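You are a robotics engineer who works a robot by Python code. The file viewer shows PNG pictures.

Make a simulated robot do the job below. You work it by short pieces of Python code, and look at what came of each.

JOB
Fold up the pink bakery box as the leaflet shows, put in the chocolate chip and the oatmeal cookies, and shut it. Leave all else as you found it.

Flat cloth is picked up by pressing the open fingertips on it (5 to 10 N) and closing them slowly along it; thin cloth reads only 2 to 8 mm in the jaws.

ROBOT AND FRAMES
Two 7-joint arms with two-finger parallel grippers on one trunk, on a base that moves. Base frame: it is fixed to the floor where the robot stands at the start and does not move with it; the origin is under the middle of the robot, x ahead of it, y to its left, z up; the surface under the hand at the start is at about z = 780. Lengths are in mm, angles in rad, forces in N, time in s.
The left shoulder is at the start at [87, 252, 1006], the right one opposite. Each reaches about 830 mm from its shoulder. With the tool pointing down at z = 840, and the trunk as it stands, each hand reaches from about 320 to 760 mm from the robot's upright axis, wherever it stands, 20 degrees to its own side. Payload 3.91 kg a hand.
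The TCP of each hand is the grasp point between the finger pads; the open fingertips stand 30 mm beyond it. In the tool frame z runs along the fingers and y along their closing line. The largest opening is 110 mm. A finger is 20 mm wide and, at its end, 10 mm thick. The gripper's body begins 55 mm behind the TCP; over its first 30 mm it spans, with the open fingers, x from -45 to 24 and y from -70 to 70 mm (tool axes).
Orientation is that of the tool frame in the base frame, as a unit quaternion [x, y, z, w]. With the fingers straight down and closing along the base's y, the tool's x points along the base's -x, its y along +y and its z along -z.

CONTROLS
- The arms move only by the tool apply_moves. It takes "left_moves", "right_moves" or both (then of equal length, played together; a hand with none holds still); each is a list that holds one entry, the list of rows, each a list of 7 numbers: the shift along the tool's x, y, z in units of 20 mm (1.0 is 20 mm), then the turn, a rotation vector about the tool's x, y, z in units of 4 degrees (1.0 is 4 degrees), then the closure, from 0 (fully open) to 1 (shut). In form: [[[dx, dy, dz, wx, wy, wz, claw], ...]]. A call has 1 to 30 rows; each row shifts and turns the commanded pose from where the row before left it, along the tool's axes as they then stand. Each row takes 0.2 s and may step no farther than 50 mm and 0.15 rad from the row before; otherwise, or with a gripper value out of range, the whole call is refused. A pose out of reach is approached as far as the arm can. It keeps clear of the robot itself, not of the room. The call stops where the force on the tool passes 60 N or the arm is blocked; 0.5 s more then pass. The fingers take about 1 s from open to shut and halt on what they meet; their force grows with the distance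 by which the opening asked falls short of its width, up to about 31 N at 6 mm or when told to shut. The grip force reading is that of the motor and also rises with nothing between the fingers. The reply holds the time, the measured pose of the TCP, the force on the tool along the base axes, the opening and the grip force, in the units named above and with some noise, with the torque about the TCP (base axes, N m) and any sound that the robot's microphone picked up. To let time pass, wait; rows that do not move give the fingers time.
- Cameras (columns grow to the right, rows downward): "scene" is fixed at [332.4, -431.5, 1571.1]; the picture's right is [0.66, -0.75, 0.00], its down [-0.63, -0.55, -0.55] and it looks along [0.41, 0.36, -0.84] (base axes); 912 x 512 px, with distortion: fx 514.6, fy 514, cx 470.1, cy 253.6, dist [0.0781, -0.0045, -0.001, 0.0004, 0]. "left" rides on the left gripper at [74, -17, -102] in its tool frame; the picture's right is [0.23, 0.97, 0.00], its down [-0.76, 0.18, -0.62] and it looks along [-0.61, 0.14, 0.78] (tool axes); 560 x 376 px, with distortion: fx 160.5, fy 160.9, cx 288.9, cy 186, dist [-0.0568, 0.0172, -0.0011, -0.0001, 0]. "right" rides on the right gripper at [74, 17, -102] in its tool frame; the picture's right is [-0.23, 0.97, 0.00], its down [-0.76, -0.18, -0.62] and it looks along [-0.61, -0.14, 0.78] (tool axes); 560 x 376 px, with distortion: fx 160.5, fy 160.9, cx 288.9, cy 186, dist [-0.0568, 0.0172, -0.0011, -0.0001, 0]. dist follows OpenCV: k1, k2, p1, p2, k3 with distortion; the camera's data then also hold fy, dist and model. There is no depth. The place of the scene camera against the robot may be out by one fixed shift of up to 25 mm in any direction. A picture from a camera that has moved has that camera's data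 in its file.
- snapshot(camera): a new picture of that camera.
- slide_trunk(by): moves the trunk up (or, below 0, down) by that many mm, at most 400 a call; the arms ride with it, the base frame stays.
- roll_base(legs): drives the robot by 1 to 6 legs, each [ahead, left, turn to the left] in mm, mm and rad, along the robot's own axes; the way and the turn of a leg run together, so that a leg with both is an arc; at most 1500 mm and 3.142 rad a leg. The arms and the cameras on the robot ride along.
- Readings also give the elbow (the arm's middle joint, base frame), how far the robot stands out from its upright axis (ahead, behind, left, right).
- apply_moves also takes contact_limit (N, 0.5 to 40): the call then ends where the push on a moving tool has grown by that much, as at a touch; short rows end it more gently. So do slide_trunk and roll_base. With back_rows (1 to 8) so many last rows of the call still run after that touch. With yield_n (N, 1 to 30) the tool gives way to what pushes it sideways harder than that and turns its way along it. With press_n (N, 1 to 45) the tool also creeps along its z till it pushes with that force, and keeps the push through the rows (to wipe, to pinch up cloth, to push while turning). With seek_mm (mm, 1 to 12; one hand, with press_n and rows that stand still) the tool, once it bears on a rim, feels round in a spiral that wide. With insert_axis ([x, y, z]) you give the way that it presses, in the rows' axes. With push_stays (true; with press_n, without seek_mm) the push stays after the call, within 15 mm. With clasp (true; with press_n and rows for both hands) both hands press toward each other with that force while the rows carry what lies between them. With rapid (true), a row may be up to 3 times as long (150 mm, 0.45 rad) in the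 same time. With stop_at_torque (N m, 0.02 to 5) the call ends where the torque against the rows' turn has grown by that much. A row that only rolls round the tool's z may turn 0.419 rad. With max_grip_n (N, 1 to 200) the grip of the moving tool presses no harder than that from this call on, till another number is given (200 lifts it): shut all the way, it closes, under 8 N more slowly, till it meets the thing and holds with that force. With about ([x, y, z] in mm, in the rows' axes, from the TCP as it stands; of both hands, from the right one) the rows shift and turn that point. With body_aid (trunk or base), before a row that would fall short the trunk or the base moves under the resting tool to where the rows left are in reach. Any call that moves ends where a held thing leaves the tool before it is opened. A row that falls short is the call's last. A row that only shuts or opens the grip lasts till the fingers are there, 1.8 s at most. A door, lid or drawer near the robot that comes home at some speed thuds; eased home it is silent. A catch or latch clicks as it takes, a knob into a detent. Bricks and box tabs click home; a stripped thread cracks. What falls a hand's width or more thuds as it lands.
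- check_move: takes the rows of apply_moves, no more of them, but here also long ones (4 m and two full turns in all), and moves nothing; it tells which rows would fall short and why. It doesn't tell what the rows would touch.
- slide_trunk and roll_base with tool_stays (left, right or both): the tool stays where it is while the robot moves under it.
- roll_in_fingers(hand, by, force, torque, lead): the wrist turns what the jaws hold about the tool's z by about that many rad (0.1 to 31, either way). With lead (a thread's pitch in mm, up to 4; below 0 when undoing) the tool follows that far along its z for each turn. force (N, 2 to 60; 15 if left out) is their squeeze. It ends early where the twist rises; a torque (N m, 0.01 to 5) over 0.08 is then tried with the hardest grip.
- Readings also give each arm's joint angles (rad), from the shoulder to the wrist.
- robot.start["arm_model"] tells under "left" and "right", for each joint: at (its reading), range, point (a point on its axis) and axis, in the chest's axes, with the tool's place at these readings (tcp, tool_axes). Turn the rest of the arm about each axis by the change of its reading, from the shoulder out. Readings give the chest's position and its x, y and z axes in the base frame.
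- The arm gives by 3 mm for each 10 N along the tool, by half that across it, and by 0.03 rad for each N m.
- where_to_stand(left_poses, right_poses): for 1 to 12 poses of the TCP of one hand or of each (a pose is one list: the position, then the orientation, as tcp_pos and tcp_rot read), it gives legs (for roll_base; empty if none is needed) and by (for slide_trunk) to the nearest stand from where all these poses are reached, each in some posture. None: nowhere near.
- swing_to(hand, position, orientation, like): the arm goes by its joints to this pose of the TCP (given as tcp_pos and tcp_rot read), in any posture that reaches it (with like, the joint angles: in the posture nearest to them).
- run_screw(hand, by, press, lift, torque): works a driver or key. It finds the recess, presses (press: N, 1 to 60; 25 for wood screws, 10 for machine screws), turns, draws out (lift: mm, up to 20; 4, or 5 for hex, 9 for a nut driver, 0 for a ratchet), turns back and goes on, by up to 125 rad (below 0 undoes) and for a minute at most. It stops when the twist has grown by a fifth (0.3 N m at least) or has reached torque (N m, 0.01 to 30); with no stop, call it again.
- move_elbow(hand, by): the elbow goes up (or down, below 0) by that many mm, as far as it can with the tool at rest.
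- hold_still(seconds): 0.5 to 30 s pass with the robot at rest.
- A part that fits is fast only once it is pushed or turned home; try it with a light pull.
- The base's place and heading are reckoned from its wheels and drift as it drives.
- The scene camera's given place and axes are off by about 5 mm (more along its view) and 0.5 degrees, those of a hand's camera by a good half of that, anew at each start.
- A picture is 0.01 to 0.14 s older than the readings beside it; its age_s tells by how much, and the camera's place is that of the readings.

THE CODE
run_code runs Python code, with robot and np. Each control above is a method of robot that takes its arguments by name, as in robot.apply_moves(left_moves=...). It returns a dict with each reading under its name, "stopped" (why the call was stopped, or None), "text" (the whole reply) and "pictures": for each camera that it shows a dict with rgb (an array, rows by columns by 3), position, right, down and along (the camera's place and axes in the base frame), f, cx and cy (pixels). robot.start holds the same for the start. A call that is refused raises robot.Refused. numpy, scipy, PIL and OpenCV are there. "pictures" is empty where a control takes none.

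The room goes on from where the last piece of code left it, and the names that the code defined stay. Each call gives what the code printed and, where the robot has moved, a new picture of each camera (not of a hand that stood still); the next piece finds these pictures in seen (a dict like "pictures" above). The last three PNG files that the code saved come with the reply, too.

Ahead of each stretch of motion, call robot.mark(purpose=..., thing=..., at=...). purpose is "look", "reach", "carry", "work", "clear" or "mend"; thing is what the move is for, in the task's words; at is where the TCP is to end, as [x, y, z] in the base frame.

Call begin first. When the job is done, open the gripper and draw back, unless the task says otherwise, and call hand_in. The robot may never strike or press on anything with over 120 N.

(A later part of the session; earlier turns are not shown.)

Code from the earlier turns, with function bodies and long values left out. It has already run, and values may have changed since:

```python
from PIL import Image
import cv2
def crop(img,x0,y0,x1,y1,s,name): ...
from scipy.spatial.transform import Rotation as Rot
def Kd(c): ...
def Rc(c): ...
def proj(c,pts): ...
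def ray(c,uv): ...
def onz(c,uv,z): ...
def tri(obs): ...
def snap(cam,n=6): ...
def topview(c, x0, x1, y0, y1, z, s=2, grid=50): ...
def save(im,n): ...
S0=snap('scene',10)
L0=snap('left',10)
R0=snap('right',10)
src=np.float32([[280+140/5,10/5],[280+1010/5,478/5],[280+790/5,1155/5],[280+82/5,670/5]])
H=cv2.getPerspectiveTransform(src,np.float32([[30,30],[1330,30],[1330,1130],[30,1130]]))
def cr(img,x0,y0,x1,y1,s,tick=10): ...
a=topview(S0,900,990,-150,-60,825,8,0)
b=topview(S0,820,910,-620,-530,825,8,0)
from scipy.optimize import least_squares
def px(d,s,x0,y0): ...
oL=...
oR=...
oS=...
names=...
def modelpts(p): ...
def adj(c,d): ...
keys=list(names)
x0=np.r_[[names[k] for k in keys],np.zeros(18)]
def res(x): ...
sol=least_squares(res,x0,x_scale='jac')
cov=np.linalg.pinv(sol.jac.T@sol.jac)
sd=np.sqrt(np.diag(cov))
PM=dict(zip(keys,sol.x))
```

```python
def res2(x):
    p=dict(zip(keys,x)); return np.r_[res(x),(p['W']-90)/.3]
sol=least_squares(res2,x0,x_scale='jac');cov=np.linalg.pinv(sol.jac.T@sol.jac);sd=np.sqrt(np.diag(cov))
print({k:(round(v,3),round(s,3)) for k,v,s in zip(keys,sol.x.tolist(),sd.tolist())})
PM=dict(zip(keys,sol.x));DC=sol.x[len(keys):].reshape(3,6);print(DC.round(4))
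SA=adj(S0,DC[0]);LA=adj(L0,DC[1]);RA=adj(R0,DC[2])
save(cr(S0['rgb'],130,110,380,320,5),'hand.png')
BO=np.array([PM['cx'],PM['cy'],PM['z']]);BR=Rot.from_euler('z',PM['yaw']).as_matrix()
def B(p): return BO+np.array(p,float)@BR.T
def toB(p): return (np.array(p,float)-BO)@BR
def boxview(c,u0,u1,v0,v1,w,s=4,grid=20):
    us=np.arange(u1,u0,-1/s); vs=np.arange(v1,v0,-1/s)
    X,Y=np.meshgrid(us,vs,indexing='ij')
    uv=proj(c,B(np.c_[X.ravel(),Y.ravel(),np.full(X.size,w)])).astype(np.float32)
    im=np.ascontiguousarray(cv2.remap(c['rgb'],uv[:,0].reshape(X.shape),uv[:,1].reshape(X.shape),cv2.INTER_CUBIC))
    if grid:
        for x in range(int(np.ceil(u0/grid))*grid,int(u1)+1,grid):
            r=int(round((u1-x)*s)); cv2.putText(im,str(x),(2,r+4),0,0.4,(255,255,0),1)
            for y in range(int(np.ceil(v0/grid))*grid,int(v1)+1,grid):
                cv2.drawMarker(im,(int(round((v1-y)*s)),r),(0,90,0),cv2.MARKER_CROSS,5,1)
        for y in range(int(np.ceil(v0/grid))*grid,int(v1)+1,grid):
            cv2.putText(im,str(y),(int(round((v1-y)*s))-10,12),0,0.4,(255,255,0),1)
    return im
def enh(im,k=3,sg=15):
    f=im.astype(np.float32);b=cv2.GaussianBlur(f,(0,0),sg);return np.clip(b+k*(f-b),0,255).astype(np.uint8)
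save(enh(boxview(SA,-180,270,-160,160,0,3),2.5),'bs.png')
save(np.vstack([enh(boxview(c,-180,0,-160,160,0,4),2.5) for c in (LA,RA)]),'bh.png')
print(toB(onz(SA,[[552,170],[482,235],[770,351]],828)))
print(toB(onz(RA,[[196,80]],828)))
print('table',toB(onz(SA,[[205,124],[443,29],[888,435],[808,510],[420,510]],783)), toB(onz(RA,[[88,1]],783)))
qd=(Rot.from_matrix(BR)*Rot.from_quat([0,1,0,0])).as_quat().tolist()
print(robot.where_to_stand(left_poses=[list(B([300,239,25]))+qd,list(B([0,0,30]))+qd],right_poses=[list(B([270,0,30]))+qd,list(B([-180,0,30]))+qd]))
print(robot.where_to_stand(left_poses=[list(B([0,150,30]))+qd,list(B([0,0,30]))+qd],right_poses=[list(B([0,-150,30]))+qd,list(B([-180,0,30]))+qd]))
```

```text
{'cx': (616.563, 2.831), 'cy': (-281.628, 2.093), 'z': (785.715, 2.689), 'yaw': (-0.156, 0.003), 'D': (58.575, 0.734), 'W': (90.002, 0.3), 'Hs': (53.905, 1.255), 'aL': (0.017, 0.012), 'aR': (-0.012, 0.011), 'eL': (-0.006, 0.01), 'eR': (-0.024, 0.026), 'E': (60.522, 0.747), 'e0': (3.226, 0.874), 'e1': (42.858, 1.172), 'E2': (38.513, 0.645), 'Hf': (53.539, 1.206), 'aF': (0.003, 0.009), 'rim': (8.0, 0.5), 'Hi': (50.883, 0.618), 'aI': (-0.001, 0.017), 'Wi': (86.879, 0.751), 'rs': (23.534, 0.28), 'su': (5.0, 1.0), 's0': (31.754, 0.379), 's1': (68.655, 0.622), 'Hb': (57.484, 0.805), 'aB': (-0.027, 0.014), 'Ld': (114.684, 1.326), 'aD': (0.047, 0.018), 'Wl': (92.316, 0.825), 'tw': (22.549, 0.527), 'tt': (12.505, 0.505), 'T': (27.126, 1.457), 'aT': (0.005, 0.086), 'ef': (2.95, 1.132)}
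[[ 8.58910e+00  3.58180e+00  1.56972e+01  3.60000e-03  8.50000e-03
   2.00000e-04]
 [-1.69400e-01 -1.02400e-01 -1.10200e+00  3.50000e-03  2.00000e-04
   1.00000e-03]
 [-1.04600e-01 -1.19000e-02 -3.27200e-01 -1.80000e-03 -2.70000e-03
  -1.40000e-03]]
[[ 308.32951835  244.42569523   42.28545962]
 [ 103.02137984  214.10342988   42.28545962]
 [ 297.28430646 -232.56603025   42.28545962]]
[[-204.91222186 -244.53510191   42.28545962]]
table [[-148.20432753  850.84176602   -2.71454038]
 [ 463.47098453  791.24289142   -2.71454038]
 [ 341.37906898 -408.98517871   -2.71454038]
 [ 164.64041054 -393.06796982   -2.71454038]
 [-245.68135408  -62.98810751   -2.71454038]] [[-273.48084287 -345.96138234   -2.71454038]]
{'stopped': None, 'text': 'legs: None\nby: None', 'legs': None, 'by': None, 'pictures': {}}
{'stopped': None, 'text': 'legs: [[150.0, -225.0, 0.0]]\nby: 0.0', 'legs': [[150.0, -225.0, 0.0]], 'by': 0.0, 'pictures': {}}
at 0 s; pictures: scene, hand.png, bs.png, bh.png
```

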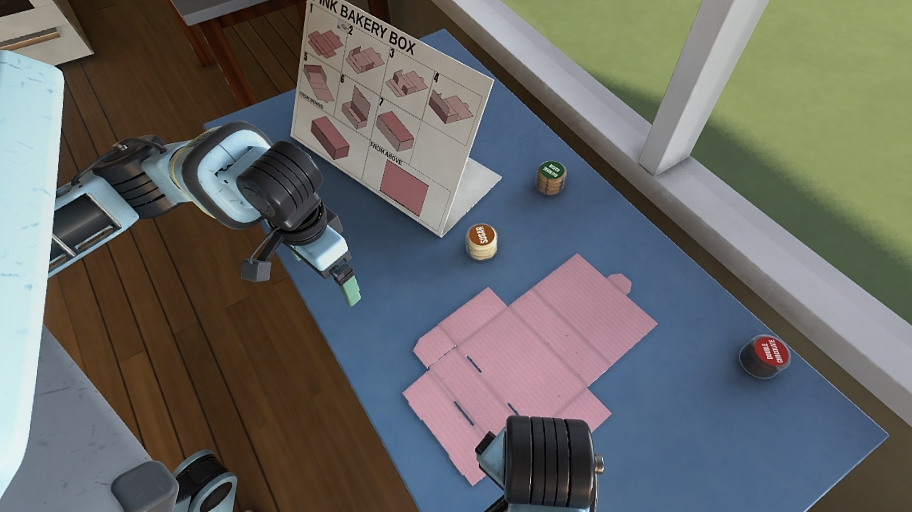

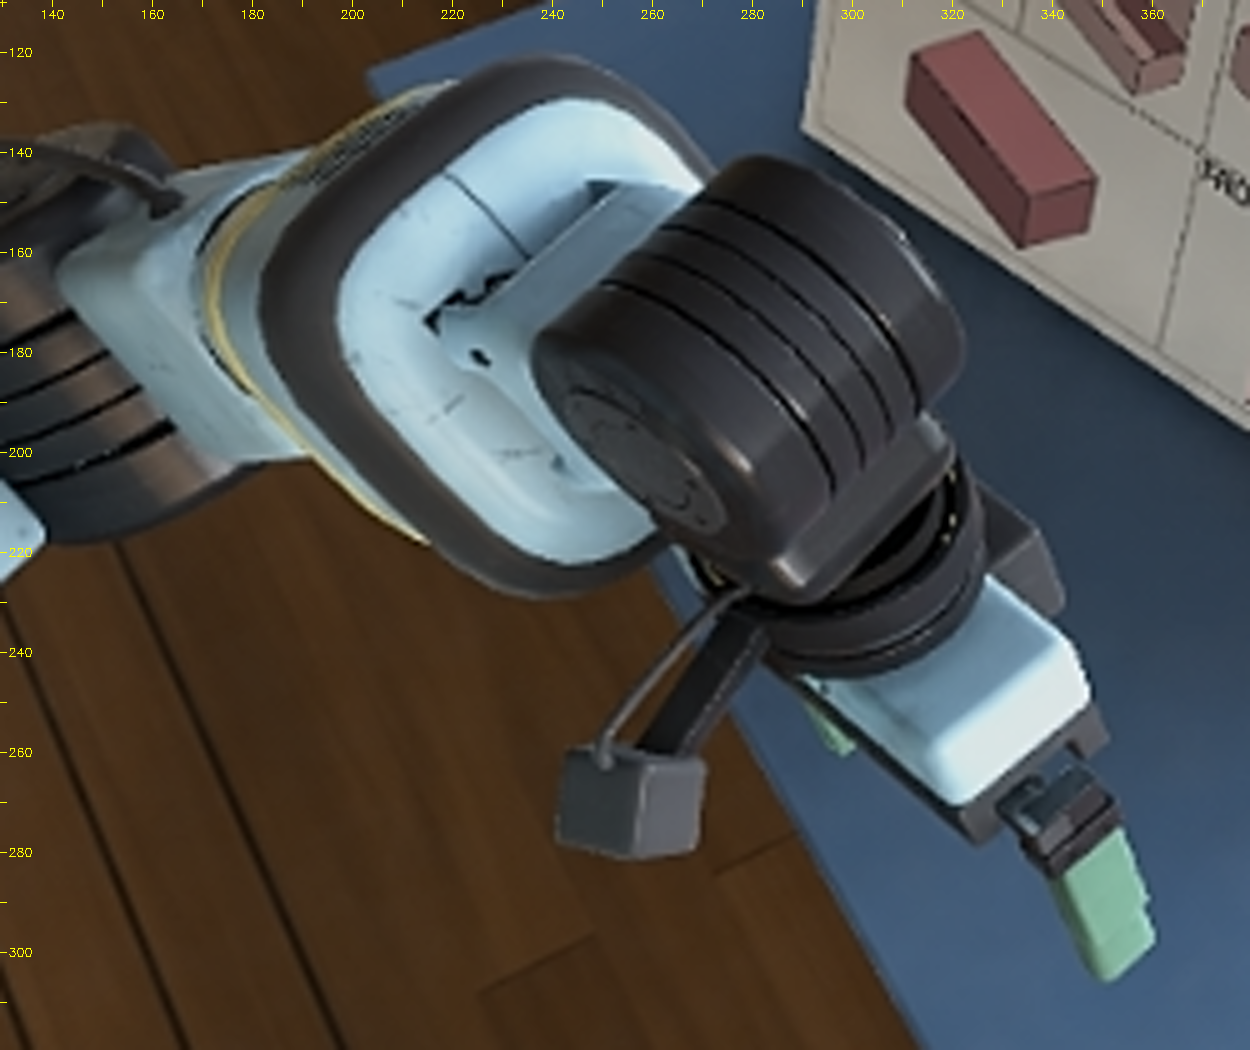

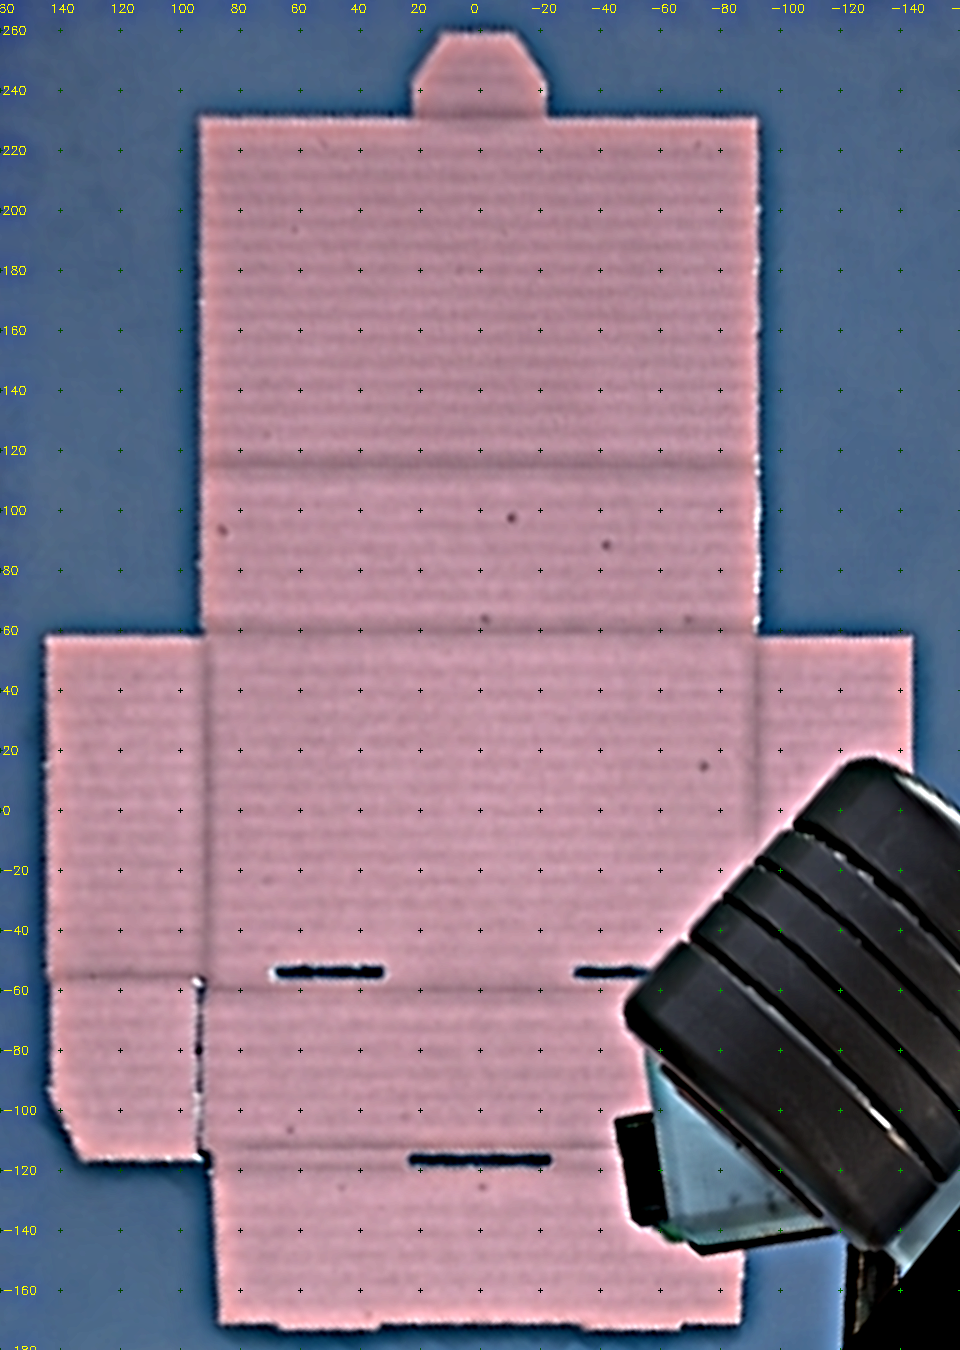

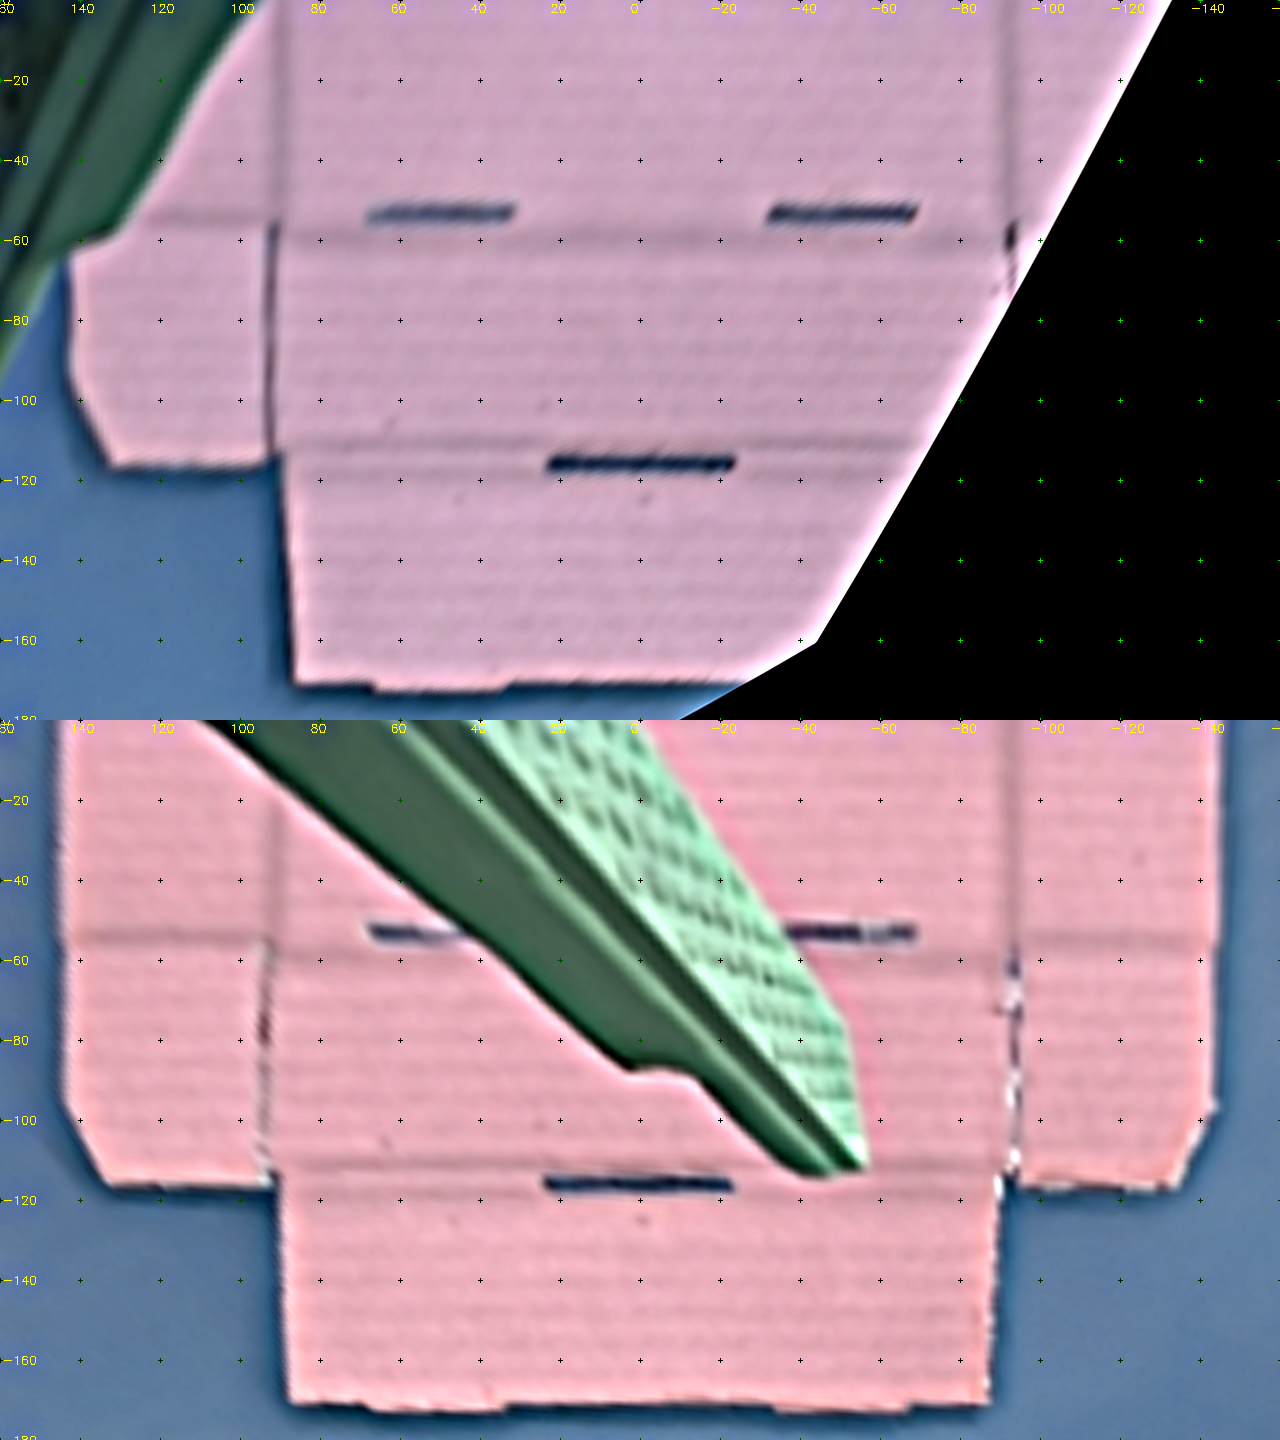

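```python
AM=robot.start['arm_model']
def fk(h,q,full=False):
    m=AM[h];R=np.eye(3);t=np.zeros(3);pts=[]
    for i in range(7):
        a=np.array(m['axis'][i]);a/=np.linalg.norm(a);p=np.array(m['point'][i])
        pts.append(R@p+t)
        th=q[i]-m['at'][i];K=np.array([[0,-a[2],a[1]],[a[2],0,-a[0]],[-a[1],a[0],0]])
        Ri=np.eye(3)+np.sin(th)*K+(1-np.cos(th))*K@K
        t=t+R@(p-Ri@p);R=R@Ri
    o=(R@np.array(m['tcp'])+t,R@np.array(m['tool_axes']).T)
    return o+(np.array(pts),) if full else o
CP=np.array(robot.start['chest position']);CR=np.array(robot.start['chest axes']).T
p,R=fk('left',robot.start['left_joint angles']);print(CP+CR@p,(CR@R).round(2))
def ik(h,p,R,q0=None,n=6,w=0.02):
    rg=np.array(AM[h]['range']);mid=rg.mean(1);hw=(rg[:,1]-rg[:,0])/2;best=None
    rs=np.random.RandomState(0)
    for k in range(n):
        s=np.clip(np.array(q0 if q0 is not None else AM[h]['at'])+(rs.randn(7)*.6 if k else 0),rg[:,0]+.01,rg[:,1]-.01)
        def f(q):
            pp,RR=fk(h,q)
            return np.r_[(pp-p)/100,Rot.from_matrix(RR@R.T).as_rotvec()*2,w*((q-mid)/hw)**4]
        r=least_squares(f,s,bounds=(rg[:,0],rg[:,1]),max_nfev=40)
        if best is None or r.cost<best.cost: best=r
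        if np.linalg.norm(r.fun[:6])<0.01: break
    q=best.x
    return q,np.linalg.norm(best.fun[:6])*100,np.min(hw-abs(q-mid))
def ori(yaw=0,tu=0,tv=0):
    """box-frame tool orientation. yaw deg about vertical (0: camera to the robot); then fingers point toward +u by tu, toward +v by tv (deg)"""
    R0_=Rot.from_euler('z',yaw,degrees=True)*Rot.from_quat([0,1,0,0])
    return (Rot.from_rotvec(np.radians([tv,-tu,0]))*R0_).as_matrix()
def test(h,tip,R,su,sv=0,dz=0):
    p=np.array(tip,float)-R@[0,0,30]-[su,sv,-785+dz]
    q,e,m=ik(h,CR.T@(p-CP),CR.T@R,n=2)
    el=CP+CR@fk(h,q,True)[2][3]+[su,sv,-785+dz]
    return f"e{e:5.1f} m{m:4.2f} q{q.round(1)} el{el.round(0)}"
poses=[('left',[0,50,0],ori(0,0,-25)),('right',[0,-119,0],ori(0,0,4)),('right',[0,-36,40],ori(0,0,30)),('right',[-145,-50,0],ori(90,4,0)),('right',[-145,-50,0],ori(-90,4,0)),('right',[-40,0,100],ori(90,30,0)),('right',[-50,0,20],ori(90,0,0)),('right',[-205,-245,10],ori(0,0,0)),('right',[235,0,0],ori(90,-4,0)),('right',[170,-67,0],ori(0,0,4)),('left',[308,244,10],ori(0,40,0))]
for su,dz in ((-540,0),(-480,0),(-480,100)):
    print(su,dz)
    for h,t,R in poses: print('  ',h,t,test(h,t,R,su,0,dz))
br=toB(onz(SA,[[441,237],[290,135],[501,177]],783));print(br)
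for z in (1000,1040,1080,1120): print(z,toB(onz(SA,[[493,79]],z)))
for t in ([235,0,30],[170,-67,30],[100,0,30]): print(robot.where_to_stand(right_poses=[list(B(t))+qd])['text'])
print(robot.where_to_stand(left_poses=[list(B([308,244,30]))+qd])['text'])
```

```text
[497.64142056   2.36952145 931.08864007] [[-1. -0. -0.]
 [-0.  1.  0.]
 [ 0.  0. -1.]]
-540 0
   left [0, 50, 0] e  0.0 m0.73 q[ 2.   0.6 -1.4  1.7  1.6 -1.3  1.1] el[-161.  405.  175.]
   right [0, -119, 0] e  0.0 m0.54 q[ 2.2  0.6 -1.6  1.7  1.6 -1.5  1.1] el[-155. -401.  232.]
   right [0, -36, 40] e  0.0 m0.74 q[ 2.   0.6 -1.3  1.7  1.7 -1.3  1.1] el[-160. -406.  181.]
   right [-145, -50, 0] e  0.0 m0.36 q[ 2.3  0.4 -1.7  2.2  1.6 -1.5  0.2] el[-138. -356.  254.]
   right [-145, -50, 0] e 11.6 m0.00 q[ 3.   0.1 -2.3  2.1  2.1 -0.7  3. ] el[-202. -260.  440.]
   right [-40, 0, 100] e  0.0 m0.45 q[ 2.5  0.3 -1.6  2.   1.3 -1.6  0.2] el[-137. -308.  310.]
   right [-50, 0, 20] e  0.0 m0.51 q[ 2.3  0.2 -1.7  1.7  1.7 -1.5 -0.2] el[-125. -299.  260.]
   right [-205, -245, 10] e  5.0 m0.00 q[ 2.2  1.1 -1.6  2.5  1.6 -1.6  1.4] el[-286. -541.  226.]
   right [235, 0, 0] e 76.5 m0.15 q[ 2.2 -0.3 -1.5  0.2  1.5 -1.4 -1.1] el[-139. -140.  219.]
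   right [170, -67, 0] e  2.8 m0.17 q[ 2.2 -0.2 -1.5  0.2  1.5 -1.5  0.4] el[-131. -167.  220.]
   left [308, 244, 10] e  0.0 m0.66 q[ 2.   0.3 -1.1  0.7  0.9 -1.   0.4] el[-132.  320.  163.]
-480 0
   left [0, 50, 0] e  0.0 m0.56 q[ 2.   0.6 -1.4  2.   1.6 -1.3  1.3] el[-114.  428.  173.]
   right [0, -119, 0] e  0.0 m0.55 q[ 2.2  0.6 -1.6  1.9  1.6 -1.5  1.3] el[-107. -423.  233.]
   right [0, -36, 40] e  0.0 m0.56 q[ 2.   0.6 -1.3  2.   1.6 -1.2  1.3] el[-113. -429.  180.]
   right [-145, -50, 0] e  0.0 m0.18 q[ 2.3  0.4 -1.7  2.3  1.5 -1.5  0.4] el[ -75. -344.  260.]
   right [-145, -50, 0] e 34.8 m0.00 q[ 3.   0.1 -2.3  2.2  2.2 -0.7  3. ] el[-143. -264.  441.]
   right [-40, 0, 100] e  0.0 m0.36 q[ 2.5  0.2 -1.6  2.2  1.4 -1.6  0.4] el[ -81. -298.  328.]
   right [-50, 0, 20] e  0.0 m0.52 q[ 2.3  0.3 -1.7  1.9  1.7 -1.5  0. ] el[ -67. -307.  264.]
   right [-205, -245, 10] e 48.7 m0.00 q[ 1.9  1.1 -1.3  2.5  1.7 -1.7  1.4] el[-222. -537.  187.]
   right [235, 0, 0] e 35.6 m0.12 q[ 2.2 -0.3 -1.6  0.2  1.6 -1.5 -1.1] el[ -83. -131.  220.]
   right [170, -67, 0] e  0.0 m0.51 q[ 2.2  0.2 -1.6  1.   1.7 -1.5  0.8] el[ -62. -286.  227.]
   left [308, 244, 10] e  0.0 m0.83 q[ 1.8  0.5 -1.1  1.2  0.8 -1.2  0.6] el[-102.  388.  132.]
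-480 100
   left [0, 50, 0] e  0.0 m0.63 q[ 1.8  0.6 -1.4  1.9  1.4 -1.2  1.2] el[-130.  423.  207.]
   right [0, -119, 0] e  0.0 m0.62 q[ 2.   0.6 -1.7  1.9  1.4 -1.4  1.3] el[-110. -419.  266.]
   right [0, -36, 40] e  0.0 m0.60 q[ 1.8  0.6 -1.4  1.9  1.4 -1.1  1.2] el[-128. -427.  218.]
   right [-145, -50, 0] e  0.0 m0.24 q[ 2.1  0.4 -1.8  2.3  1.2 -1.4  0.4] el[ -74. -340.  279.]
   right [-145, -50, 0] e 23.2 m0.00 q[ 1.3  0.4 -1.1  2.3  0.8 -2.   3. ] el[-188. -343.   74.]
   right [-40, 0, 100] e  0.0 m0.34 q[ 2.4  0.2 -1.8  2.2  1.1 -1.5  0.5] el[ -65. -286.  369.]
   right [-50, 0, 20] e  0.0 m0.60 q[ 2.1  0.2 -1.7  1.8  1.5 -1.4  0. ] el[ -65. -304.  293.]
   right [-205, -245, 10] e 34.7 m0.00 q[ 1.3  1.1 -1.1  2.5  1.2 -1.7  1.3] el[-266. -532.  191.]
   right [235, 0, 0] e 41.2 m0.12 q[ 2.  -0.3 -1.6  0.2  1.6 -1.3 -1.1] el[ -86. -132.  271.]
   right [170, -67, 0] e  0.0 m0.57 q[ 2.   0.2 -1.6  0.9  1.5 -1.4  0.8] el[ -66. -277.  262.]
   left [308, 244, 10] e  0.0 m0.86 q[ 1.7  0.5 -1.1  1.1  0.7 -1.   0.6] el[-112.  376.  191.]
[[ 61.11126927 284.54536771  -2.71454038]
 [-23.77080884 707.10304414  -2.71454038]
 [248.3837368  323.91648852  -2.71454038]]
1000 [[250.51484483 361.44167784 214.28545962]]
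1040 [[216.42424494 324.04232775 254.28545962]]
1080 [[182.33364505 286.64297765 294.28545962]]
1120 [[148.24304516 249.24362756 334.28545962]]
legs: [[300.0, 0.0, 0.0]]
by: 0.0
legs: [[225.0, 0.0, 0.0]]
by: 0.0
legs: [[150.0, 0.0, 0.0]]
by: 0.0
legs: [[300.0, -75.0, 0.0], [0.0, 0.0, -0.524]]
by: 0.0
at 0 s; pictures: scene
```

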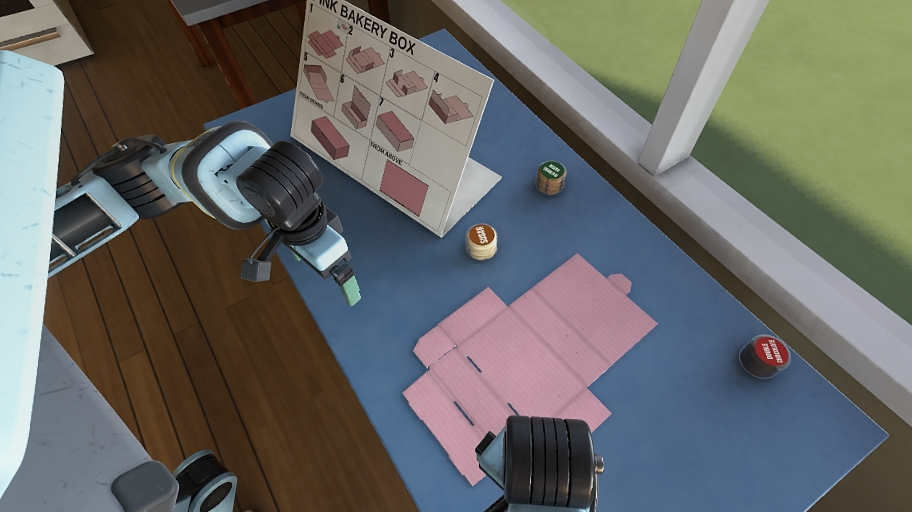

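```python
save(cr(S0['rgb'],60,380,440,512,4),'base.png')
for z in (100,200,300): print(z,onz(SA,[[237,485],[210,452],[235,510],[180,465]],z).round(0).tolist())
g=lambda im:(255*(im/255.)**0.6).astype(np.uint8)
save(cr(g(R0['rgb']),0,0,560,376,2.5 if 0 else 2),'r.png')
```

```text
100 [[114.0, 203.0, 100.0], [115.0, 327.0, 100.0], [78.0, 156.0, 100.0], [47.0, 358.0, 100.0]]
200 [[130.0, 160.0, 200.0], [130.0, 277.0, 200.0], [96.0, 117.0, 200.0], [67.0, 306.0, 200.0]]
300 [[145.0, 118.0, 300.0], [145.0, 226.0, 300.0], [114.0, 78.0, 300.0], [86.0, 253.0, 300.0]]
at 0 s; pictures: base.png, r.png
```

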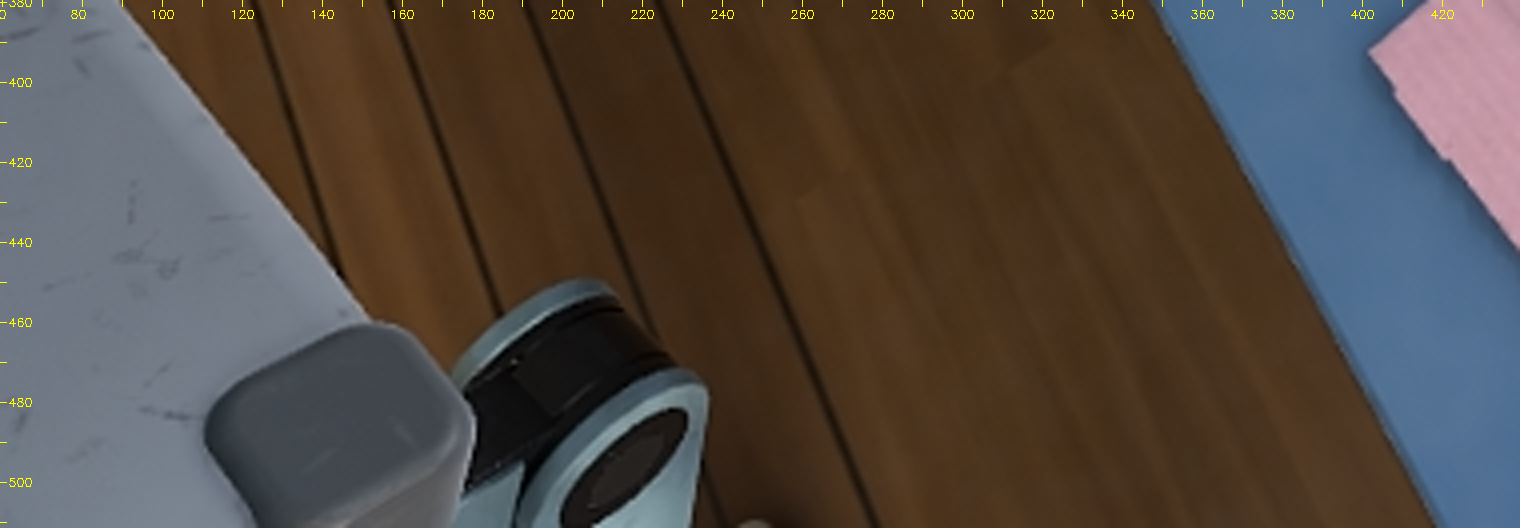

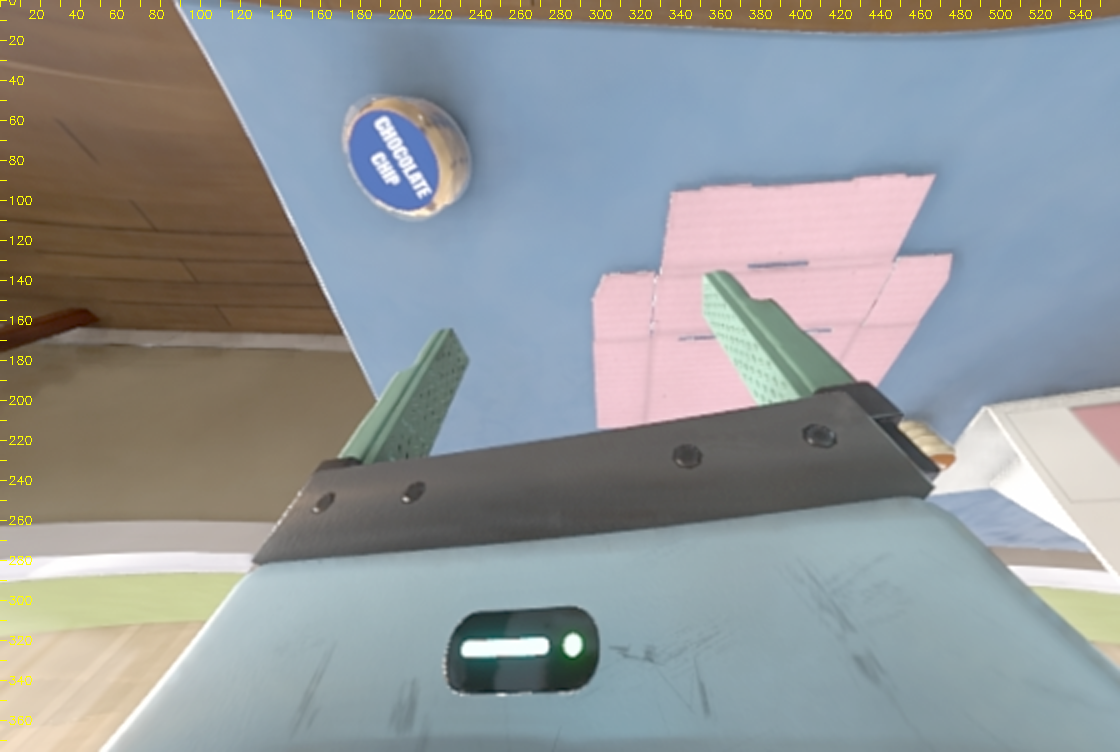

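```python
robot.mark(purpose='reach',thing='pink bakery box',at=B([-48,3,145]).tolist())
ST=robot.roll_base(legs=[[91,-191,-0.157]])
print(ST['text'])
```

```text
clock: 2.6
left_tcp_pos: [567.4, -277.9, 930.6]
left_tcp_rot: [0.08, 0.997, 0.0, -0.001]
left_force: [-0.8, -0.5, 0.7]
left_ft_torque: [0.0, -0.01, 0.0]
left_gripper_width: 110.0
left_grasp_force: 0.1
left_joint angles: [2.11, 0.141, -1.119, 1.573, 1.485, -2.011, 1.395]
left_elbow: [535.7, 2.2, 990.5]
right_tcp_pos: [462.2, -678.1, 922.2]
right_tcp_rot: [0.081, 0.997, -0.001, 0.001]
right_force: [-1.1, -0.3, 0.4]
right_ft_torque: [0.01, 0.01, -0.01]
right_gripper_width: 110.1
right_grasp_force: 0.0
right_joint angles: [1.85, 1.222, -0.824, 1.918, 1.606, -2.011, 0.661]
right_elbow: [203.5, -786.2, 976.8]
trunk travel left (down, up): [-265.0, 249.0]
robot x, y, heading: [76.7, -196.6, -0.164]
stands out: [545.0, 320.0, 341.0, 633.0]
chest position: [144.7, -209.2, 1017.4]
chest axes: [[0.8041, -0.131, -0.5799], [0.1609, 0.987, 0.0002], [0.5723, -0.0934, 0.8147]]
at 3 s; pictures: scene, right, left
```

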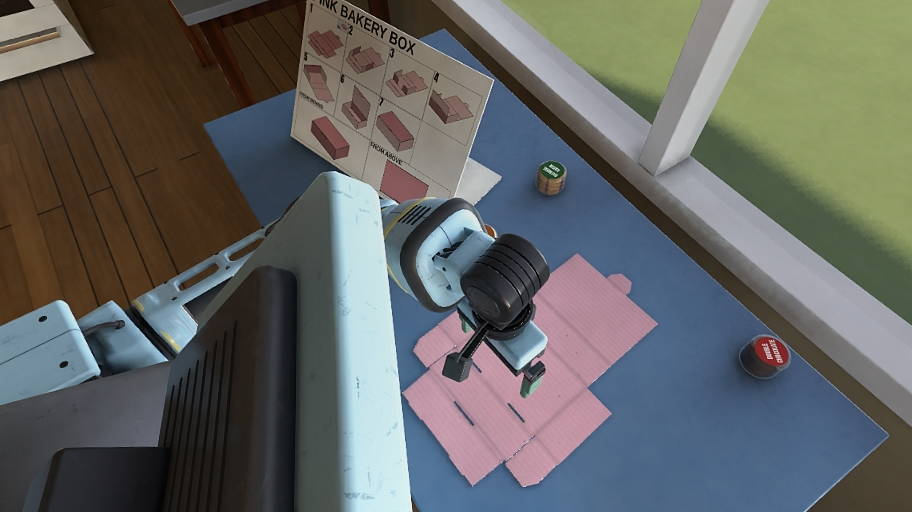

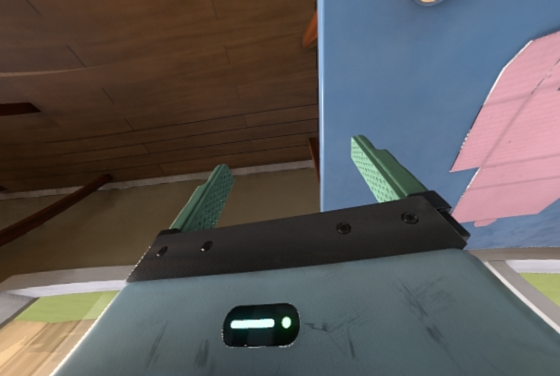

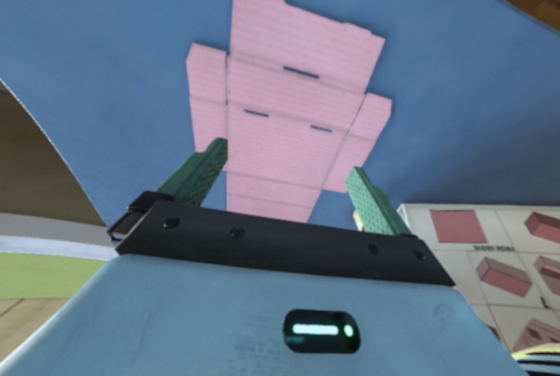

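```python
from scipy.ndimage import map_coordinates
S1=snap('scene',8);L1=snap('left',8);R1=snap('right',8)
save(np.hstack([enh(boxview(c,-180,270,-160,160,0,2.5),2) for c in (adj(S1,DC[0]),L1)]),'bs.png')
save(np.vstack([cr(L1['rgb'],140,125,430,245,5),cr(R1['rgb'],150,125,440,245,5)]),'f.png')
# finger outline in tool coords
def toolcam(h,c,st):
    R=Rot.from_quat(st[h+'_tcp_rot']).as_matrix();p=np.array(st[h+'_tcp_pos'])
    d=dict(c);d['position']=R.T@(c['position']-p)
    for k in ['right','down','along']: d[k]=R.T@c[k]
    return d
tl=toolcam('left',L1,ST);tr=toolcam('right',R1,ST)
for t in (tl,tr): print([t[k].round(4) for k in ['position','right','down','along']])
def onx(c,uv,x):
    v=ray(c,uv); p=np.array(c['position'])
    return p+v*((x-p[0])/v[:,0])[:,None]
f=px(dict(a=(488,402),b=(525,393),c=(555,392),d=(575,402),e=(632,472),f=(695,477),g=(785,568),h=(950,722),i=(785,772)),6,270,70)
print(onx(tr,list(f.values()),10).round(1)); print(onx(tr,list(px(dict(a=(488,522)),6,270,70).values()),-10))
f=px(dict(a=(1140,700),b=(1115,690),c=(1090,688),d=(1075,700),e=(1020,760),f=(970,763),h=(778,955),i=(1000,1028)),5,0,0)
print(onx(tl,list(f.values()),10).round(1)); print(onx(tl,list(px(dict(a=(1140,797)),5,0,0).values()),-10))
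```

```text
[array([  73.7967,  -14.7396, -101.6508]), array([2.284e-01, 9.735e-01, 7.000e-04]), array([-0.7605,  0.1789, -0.6242]), array([-0.6079,  0.142 ,  0.7812])]
[array([  75.0707,   17.186 , -102.7936]), array([-2.264e-01,  9.740e-01, -7.000e-04]), array([-0.7625, -0.1777, -0.622 ]), array([-0.606 , -0.1403,  0.7831])]
[[ 10.   59.3  36. ]
 [ 10.   64.9  36.5]
 [ 10.   68.7  34.7]
 [ 10.   69.9  30.2]
 [ 10.   68.7   7.8]
 [ 10.   74.5   3.8]
 [ 10.   74.  -17.4]
 [ 10.   74.4 -42.7]
 [ 10.   59.6 -45.1]]
[[-10.          59.0483388   35.09555485]]
[[ 10.  -53.2  27.8]
 [ 10.  -58.   29.6]
 [ 10.  -61.8  28.4]
 [ 10.  -62.4  23.1]
 [ 10.  -62.4   1.6]
 [ 10.  -67.9  -1.7]
 [ 10.  -68.  -42.9]
 [ 10.  -44.5 -47.5]]
[[-10.         -53.65730653  29.29950281]]
at 3 s; pictures: bs.png, f.png
```

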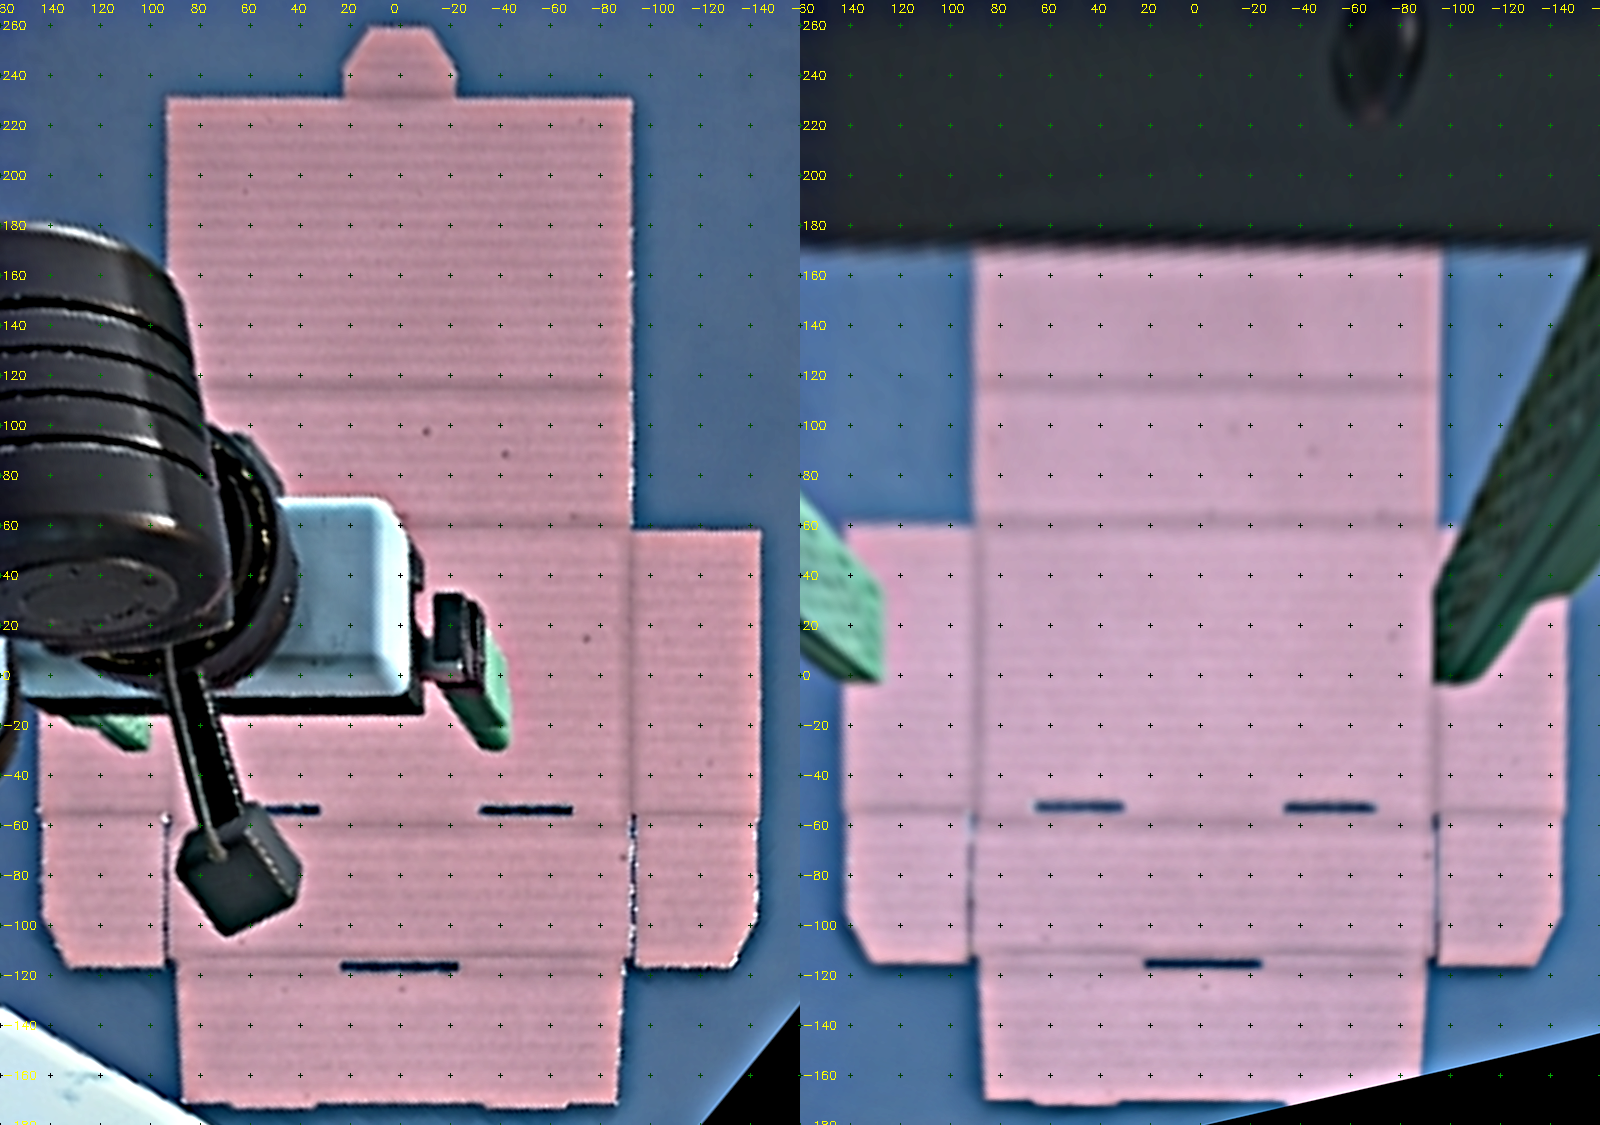

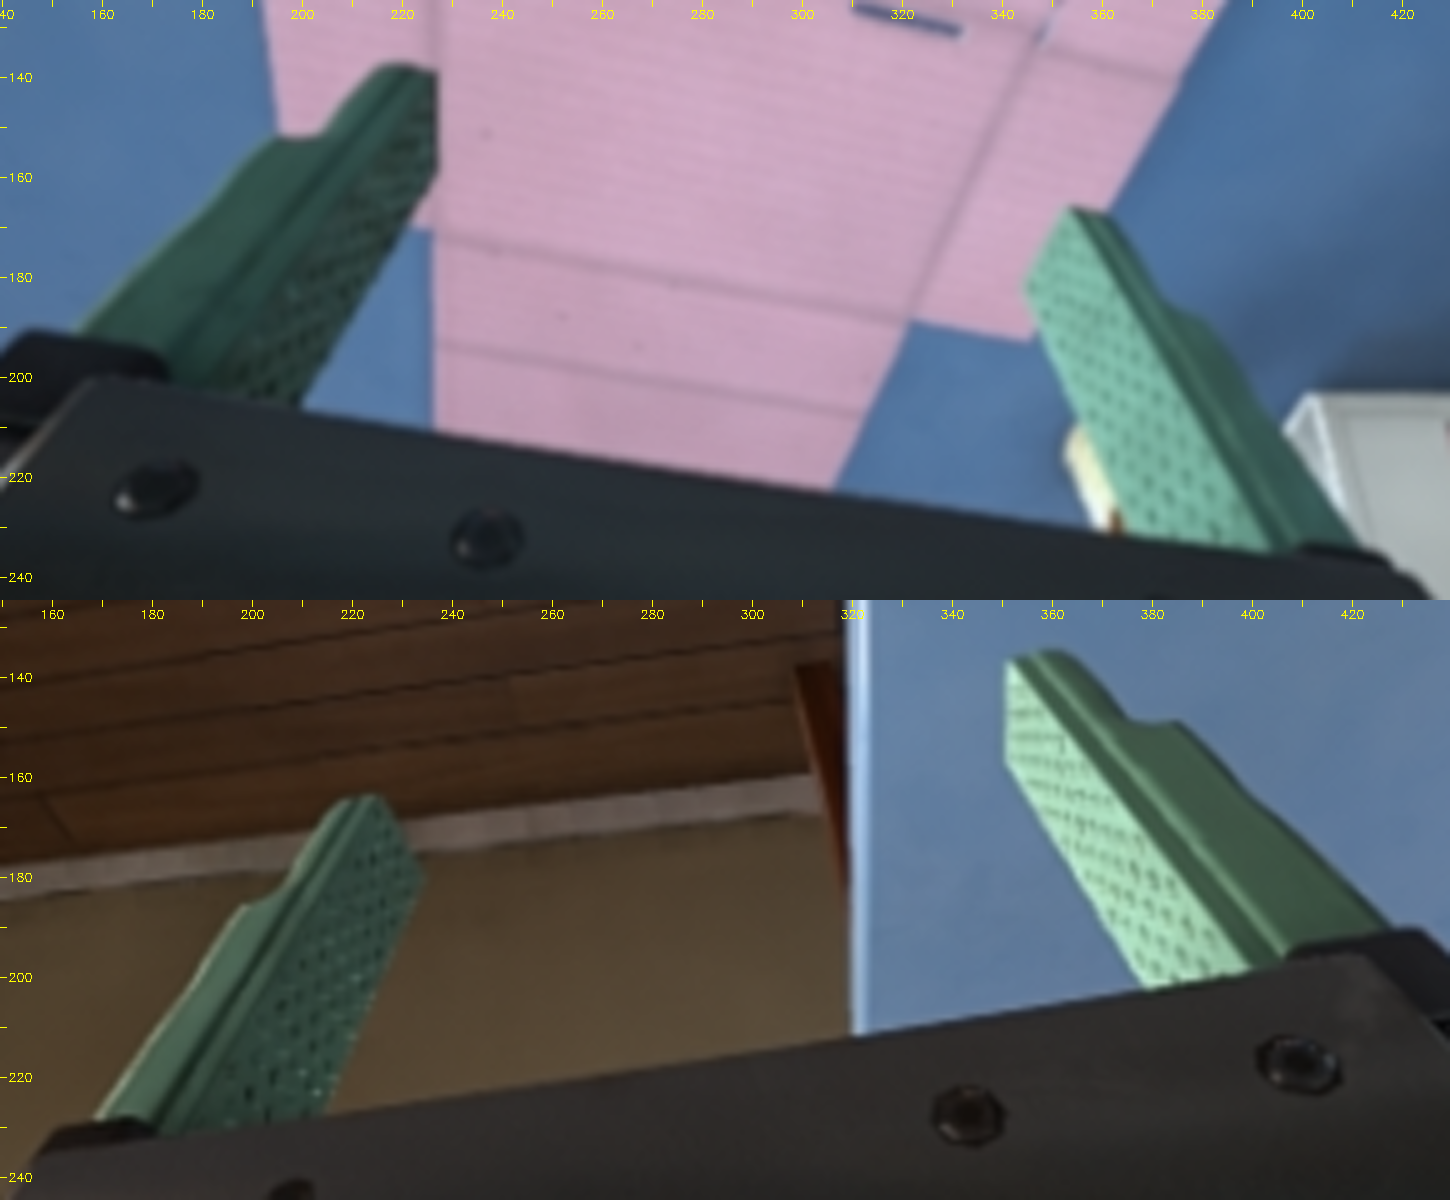

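```python
s_=robot.snapshot(camera='left');print(s_.keys());print(s_['text'])
print(np.array([robot.snapshot(camera='left')['pictures']['left']['position'] for i in range(4)]))
def calib(t,pts,lines,x0_):
    o=px(pts,5,x0_,125);ln=px(lines,5,x0_,125)
    def f(d):
        c=adj(t,d);r=list(((proj(c,list(o))-np.array(list(o.values())))/.4).ravel())
        for (x,y),uv in ln.items(): r.append((onx(c,[uv],x)[0,1]-y)/.5)
        return np.r_[r,d[:3]/2.5,d[3:]/.005]
    s=least_squares(f,np.zeros(6),x_scale='jac');print(s.x.round(4),s.fun.round(1));return s.x
dl=calib(tl,{(10,-55,30):(438,73),(-10,-55,30):(438,172),(10,55,30):(1068,206),(-10,55,30):(1025,278)},{(-10,-55):(300,404),(-10,55):(1124,533)},140)
dr=calib(tr,{(10,55,30):(1006,60),(-10,55,30):(1006,162),(10,-55,30):(378,195),(-10,-55,30):(425,270)},{(-10,55):(1145,388),(-10,-55):(323,513)},150)
TC0={'left':tl,'right':tr};TC1={'left':adj(tl,dl),'right':adj(tr,dr)}
def fixcam(h,c):
    a,b=TC0[h],TC1[h]
    Rt=Rc(c).T@Rc(a);d=dict(c)
    d['position']=np.array(c['position'])+Rt@(b['position']-a['position'])
    for k in ['right','down','along']: d[k]=Rt@b[k]
    return d
half=[(-170.5,87),(-119,89),None,(-116.5,96),(-116.5,132),None,(-90,144),(58,144),(58,93),None,(62,92.5),(231,92.5),(231,24)]
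def segs_of(l): return [(np.r_[a,0.],np.r_[b,0.]) for a,b in zip(l[:-1],l[1:]) if a is not None and b is not None]
SEG=segs_of(half)+[(b*[1,-1,1],a*[1,-1,1]) for a,b in segs_of(half)]+[(np.array([-170.5,-30,0]),np.array([-170.5,30,0])),(np.array([-170.5,69,0]),np.array([-170.5,86,0])),(np.array([-170.5,-86,0]),np.array([-170.5,-69,0]))]
def edgepts(c,segs,rng=7):
    out=[];im=c['rgb'].astype(float)
    for a,b in segs:
        L=np.linalg.norm(b-a);d=(b-a)/L;n=np.array([-d[1],d[0],0])
        for t in np.arange(4,L-3,5):
            p=a+d*t;ss=np.linspace(-rng,rng,57);uv=proj(c,B(p+ss[:,None]*n))
            if uv.min()<2 or uv[:,0].max()>im.shape[1]-3 or uv[:,1].max()>im.shape[0]-3: continue
            if np.linalg.norm(uv[0]-uv[-1])<5: continue
            col=np.stack([map_coordinates(im[...,k],[uv[:,1],uv[:,0]],order=1) for k in range(3)],1)
            i0,o0=col[:4].mean(0),col[-4:].mean(0)
            if not(i0[0]>i0[1]+15 and i0[0]>120 and o0[2]>o0[0]+20 and o0[2]>o0[1]+10): continue
            r=col[:,0];th=(i0[0]+r.min())/2;k=np.argmax(r<th)
            if k==0: continue
            fr=(r[k-1]-th)/(r[k-1]-r[k]);out.append((p,n,uv[k-1]+fr*(uv[k]-uv[k-1])))
    return out
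def fitflat(cams,segs=None,z=None,scale=False):
    E=[(c,edgepts(c,segs or SEG)) for c in cams];E=[(c,np.array([e[0] for e in l]),np.array([e[1] for e in l]),np.array([e[2] for e in l])) for c,l in E if l]
    def f(x):
        R=Rot.from_euler('z',x[3]).as_matrix();r=[]
        for c,p,n,uv in E:
            q=(toB(onz(c,uv,BO[2]+x[2]))-x[:3])@R
            r+=list(((q-p*(1+x[4]))*n).sum(1)-x[5])
        return np.r_[r,x[4]*(1 if scale else 1e4),0 if z is None else (BO[2]+x[2]-z)*100,x[5]*3]
    s=least_squares(f,np.zeros(6) if z is None else np.array([0,0,z-BO[2],0,0,0]),loss='soft_l1',f_scale=.7,x_scale=[1,1,1,.01,.01,1])
    print('n',[len(e[1]) for e in E],'du dv dz dyaw sc off',s.x.round(4),'rms',np.sqrt(np.mean(s.fun**2)).round(2));return s.x
for c in (SA,adj(S1,DC[0]),fixcam('left',L0),fixcam('right',R0),fixcam('left',L1),fixcam('right',R1)): fitflat([c])
fitflat([fixcam('left',L0),fixcam('right',R0)],scale=True);fitflat([fixcam('left',L1),fixcam('right',R1)],scale=True)
```

```text
dict_keys(['stopped', 'text', 'taken', 'pictures'])
taken
[[ 492.4 -280.7 1032.4]
 [ 492.4 -280.7 1032.4]
 [ 492.4 -280.7 1032.4]
 [ 492.4 -280.7 1032.4]]
[-3.8410e+00 -2.5933e+00  8.2001e+00  1.8000e-03 -3.2000e-03  7.6000e-03] [ 0.3 -2.4  0.8  1.5 -0.1 -3.1 -2.2  4.2 -0.7 -0.4 -1.5 -1.   3.3  0.4
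 -0.6  1.5]
[-6.6102e+00 -2.1780e-01  7.4030e+00  4.0000e-04 -2.5000e-03 -3.5000e-03] [-0.3 -1.6 -0.7  1.1  0.7 -2.8  0.6  3.3  0.7 -0.4 -2.6 -0.1  3.   0.1
 -0.5 -0.7]
n [181] du dv dz dyaw sc off [ 1.400e-02  2.405e-01 -7.355e-01  4.000e-04 -0.000e+00  3.439e-01] rms 0.35
n [169] du dv dz dyaw sc off [-0.0928  0.1799 -0.3607  0.     -0.      0.1797] rms 0.42
n [68] du dv dz dyaw sc off [ 3.1946 -4.9367 -4.0414 -0.0104 -0.      0.3386] rms 0.43
n [94] du dv dz dyaw sc off [ 5.3710e+00  1.4277e+00 -5.1330e+00  1.7000e-03 -0.0000e+00 -6.9000e-03] rms 0.42
n [63] du dv dz dyaw sc off [ 5.7176 -5.8651 -7.0857 -0.0138 -0.     -0.0987] rms 0.5
n [18] du dv dz dyaw sc off [ 1.97510e+00 -2.39156e+01 -3.71550e+00 -3.20000e-03 -0.00000e+00
 -0.00000e+00] rms 0.2
n [68, 94] du dv dz dyaw sc off [ 0.0425 -1.8752 -0.5234 -0.0089 -0.0302  1.3938] rms 1.0
n [63, 18] du dv dz dyaw sc off [ 3.1917 -6.1386 -2.0918 -0.0141 -0.0192 -0.202 ] rms 0.46
at 3 s; pictures: none, as the robot has not moved
```

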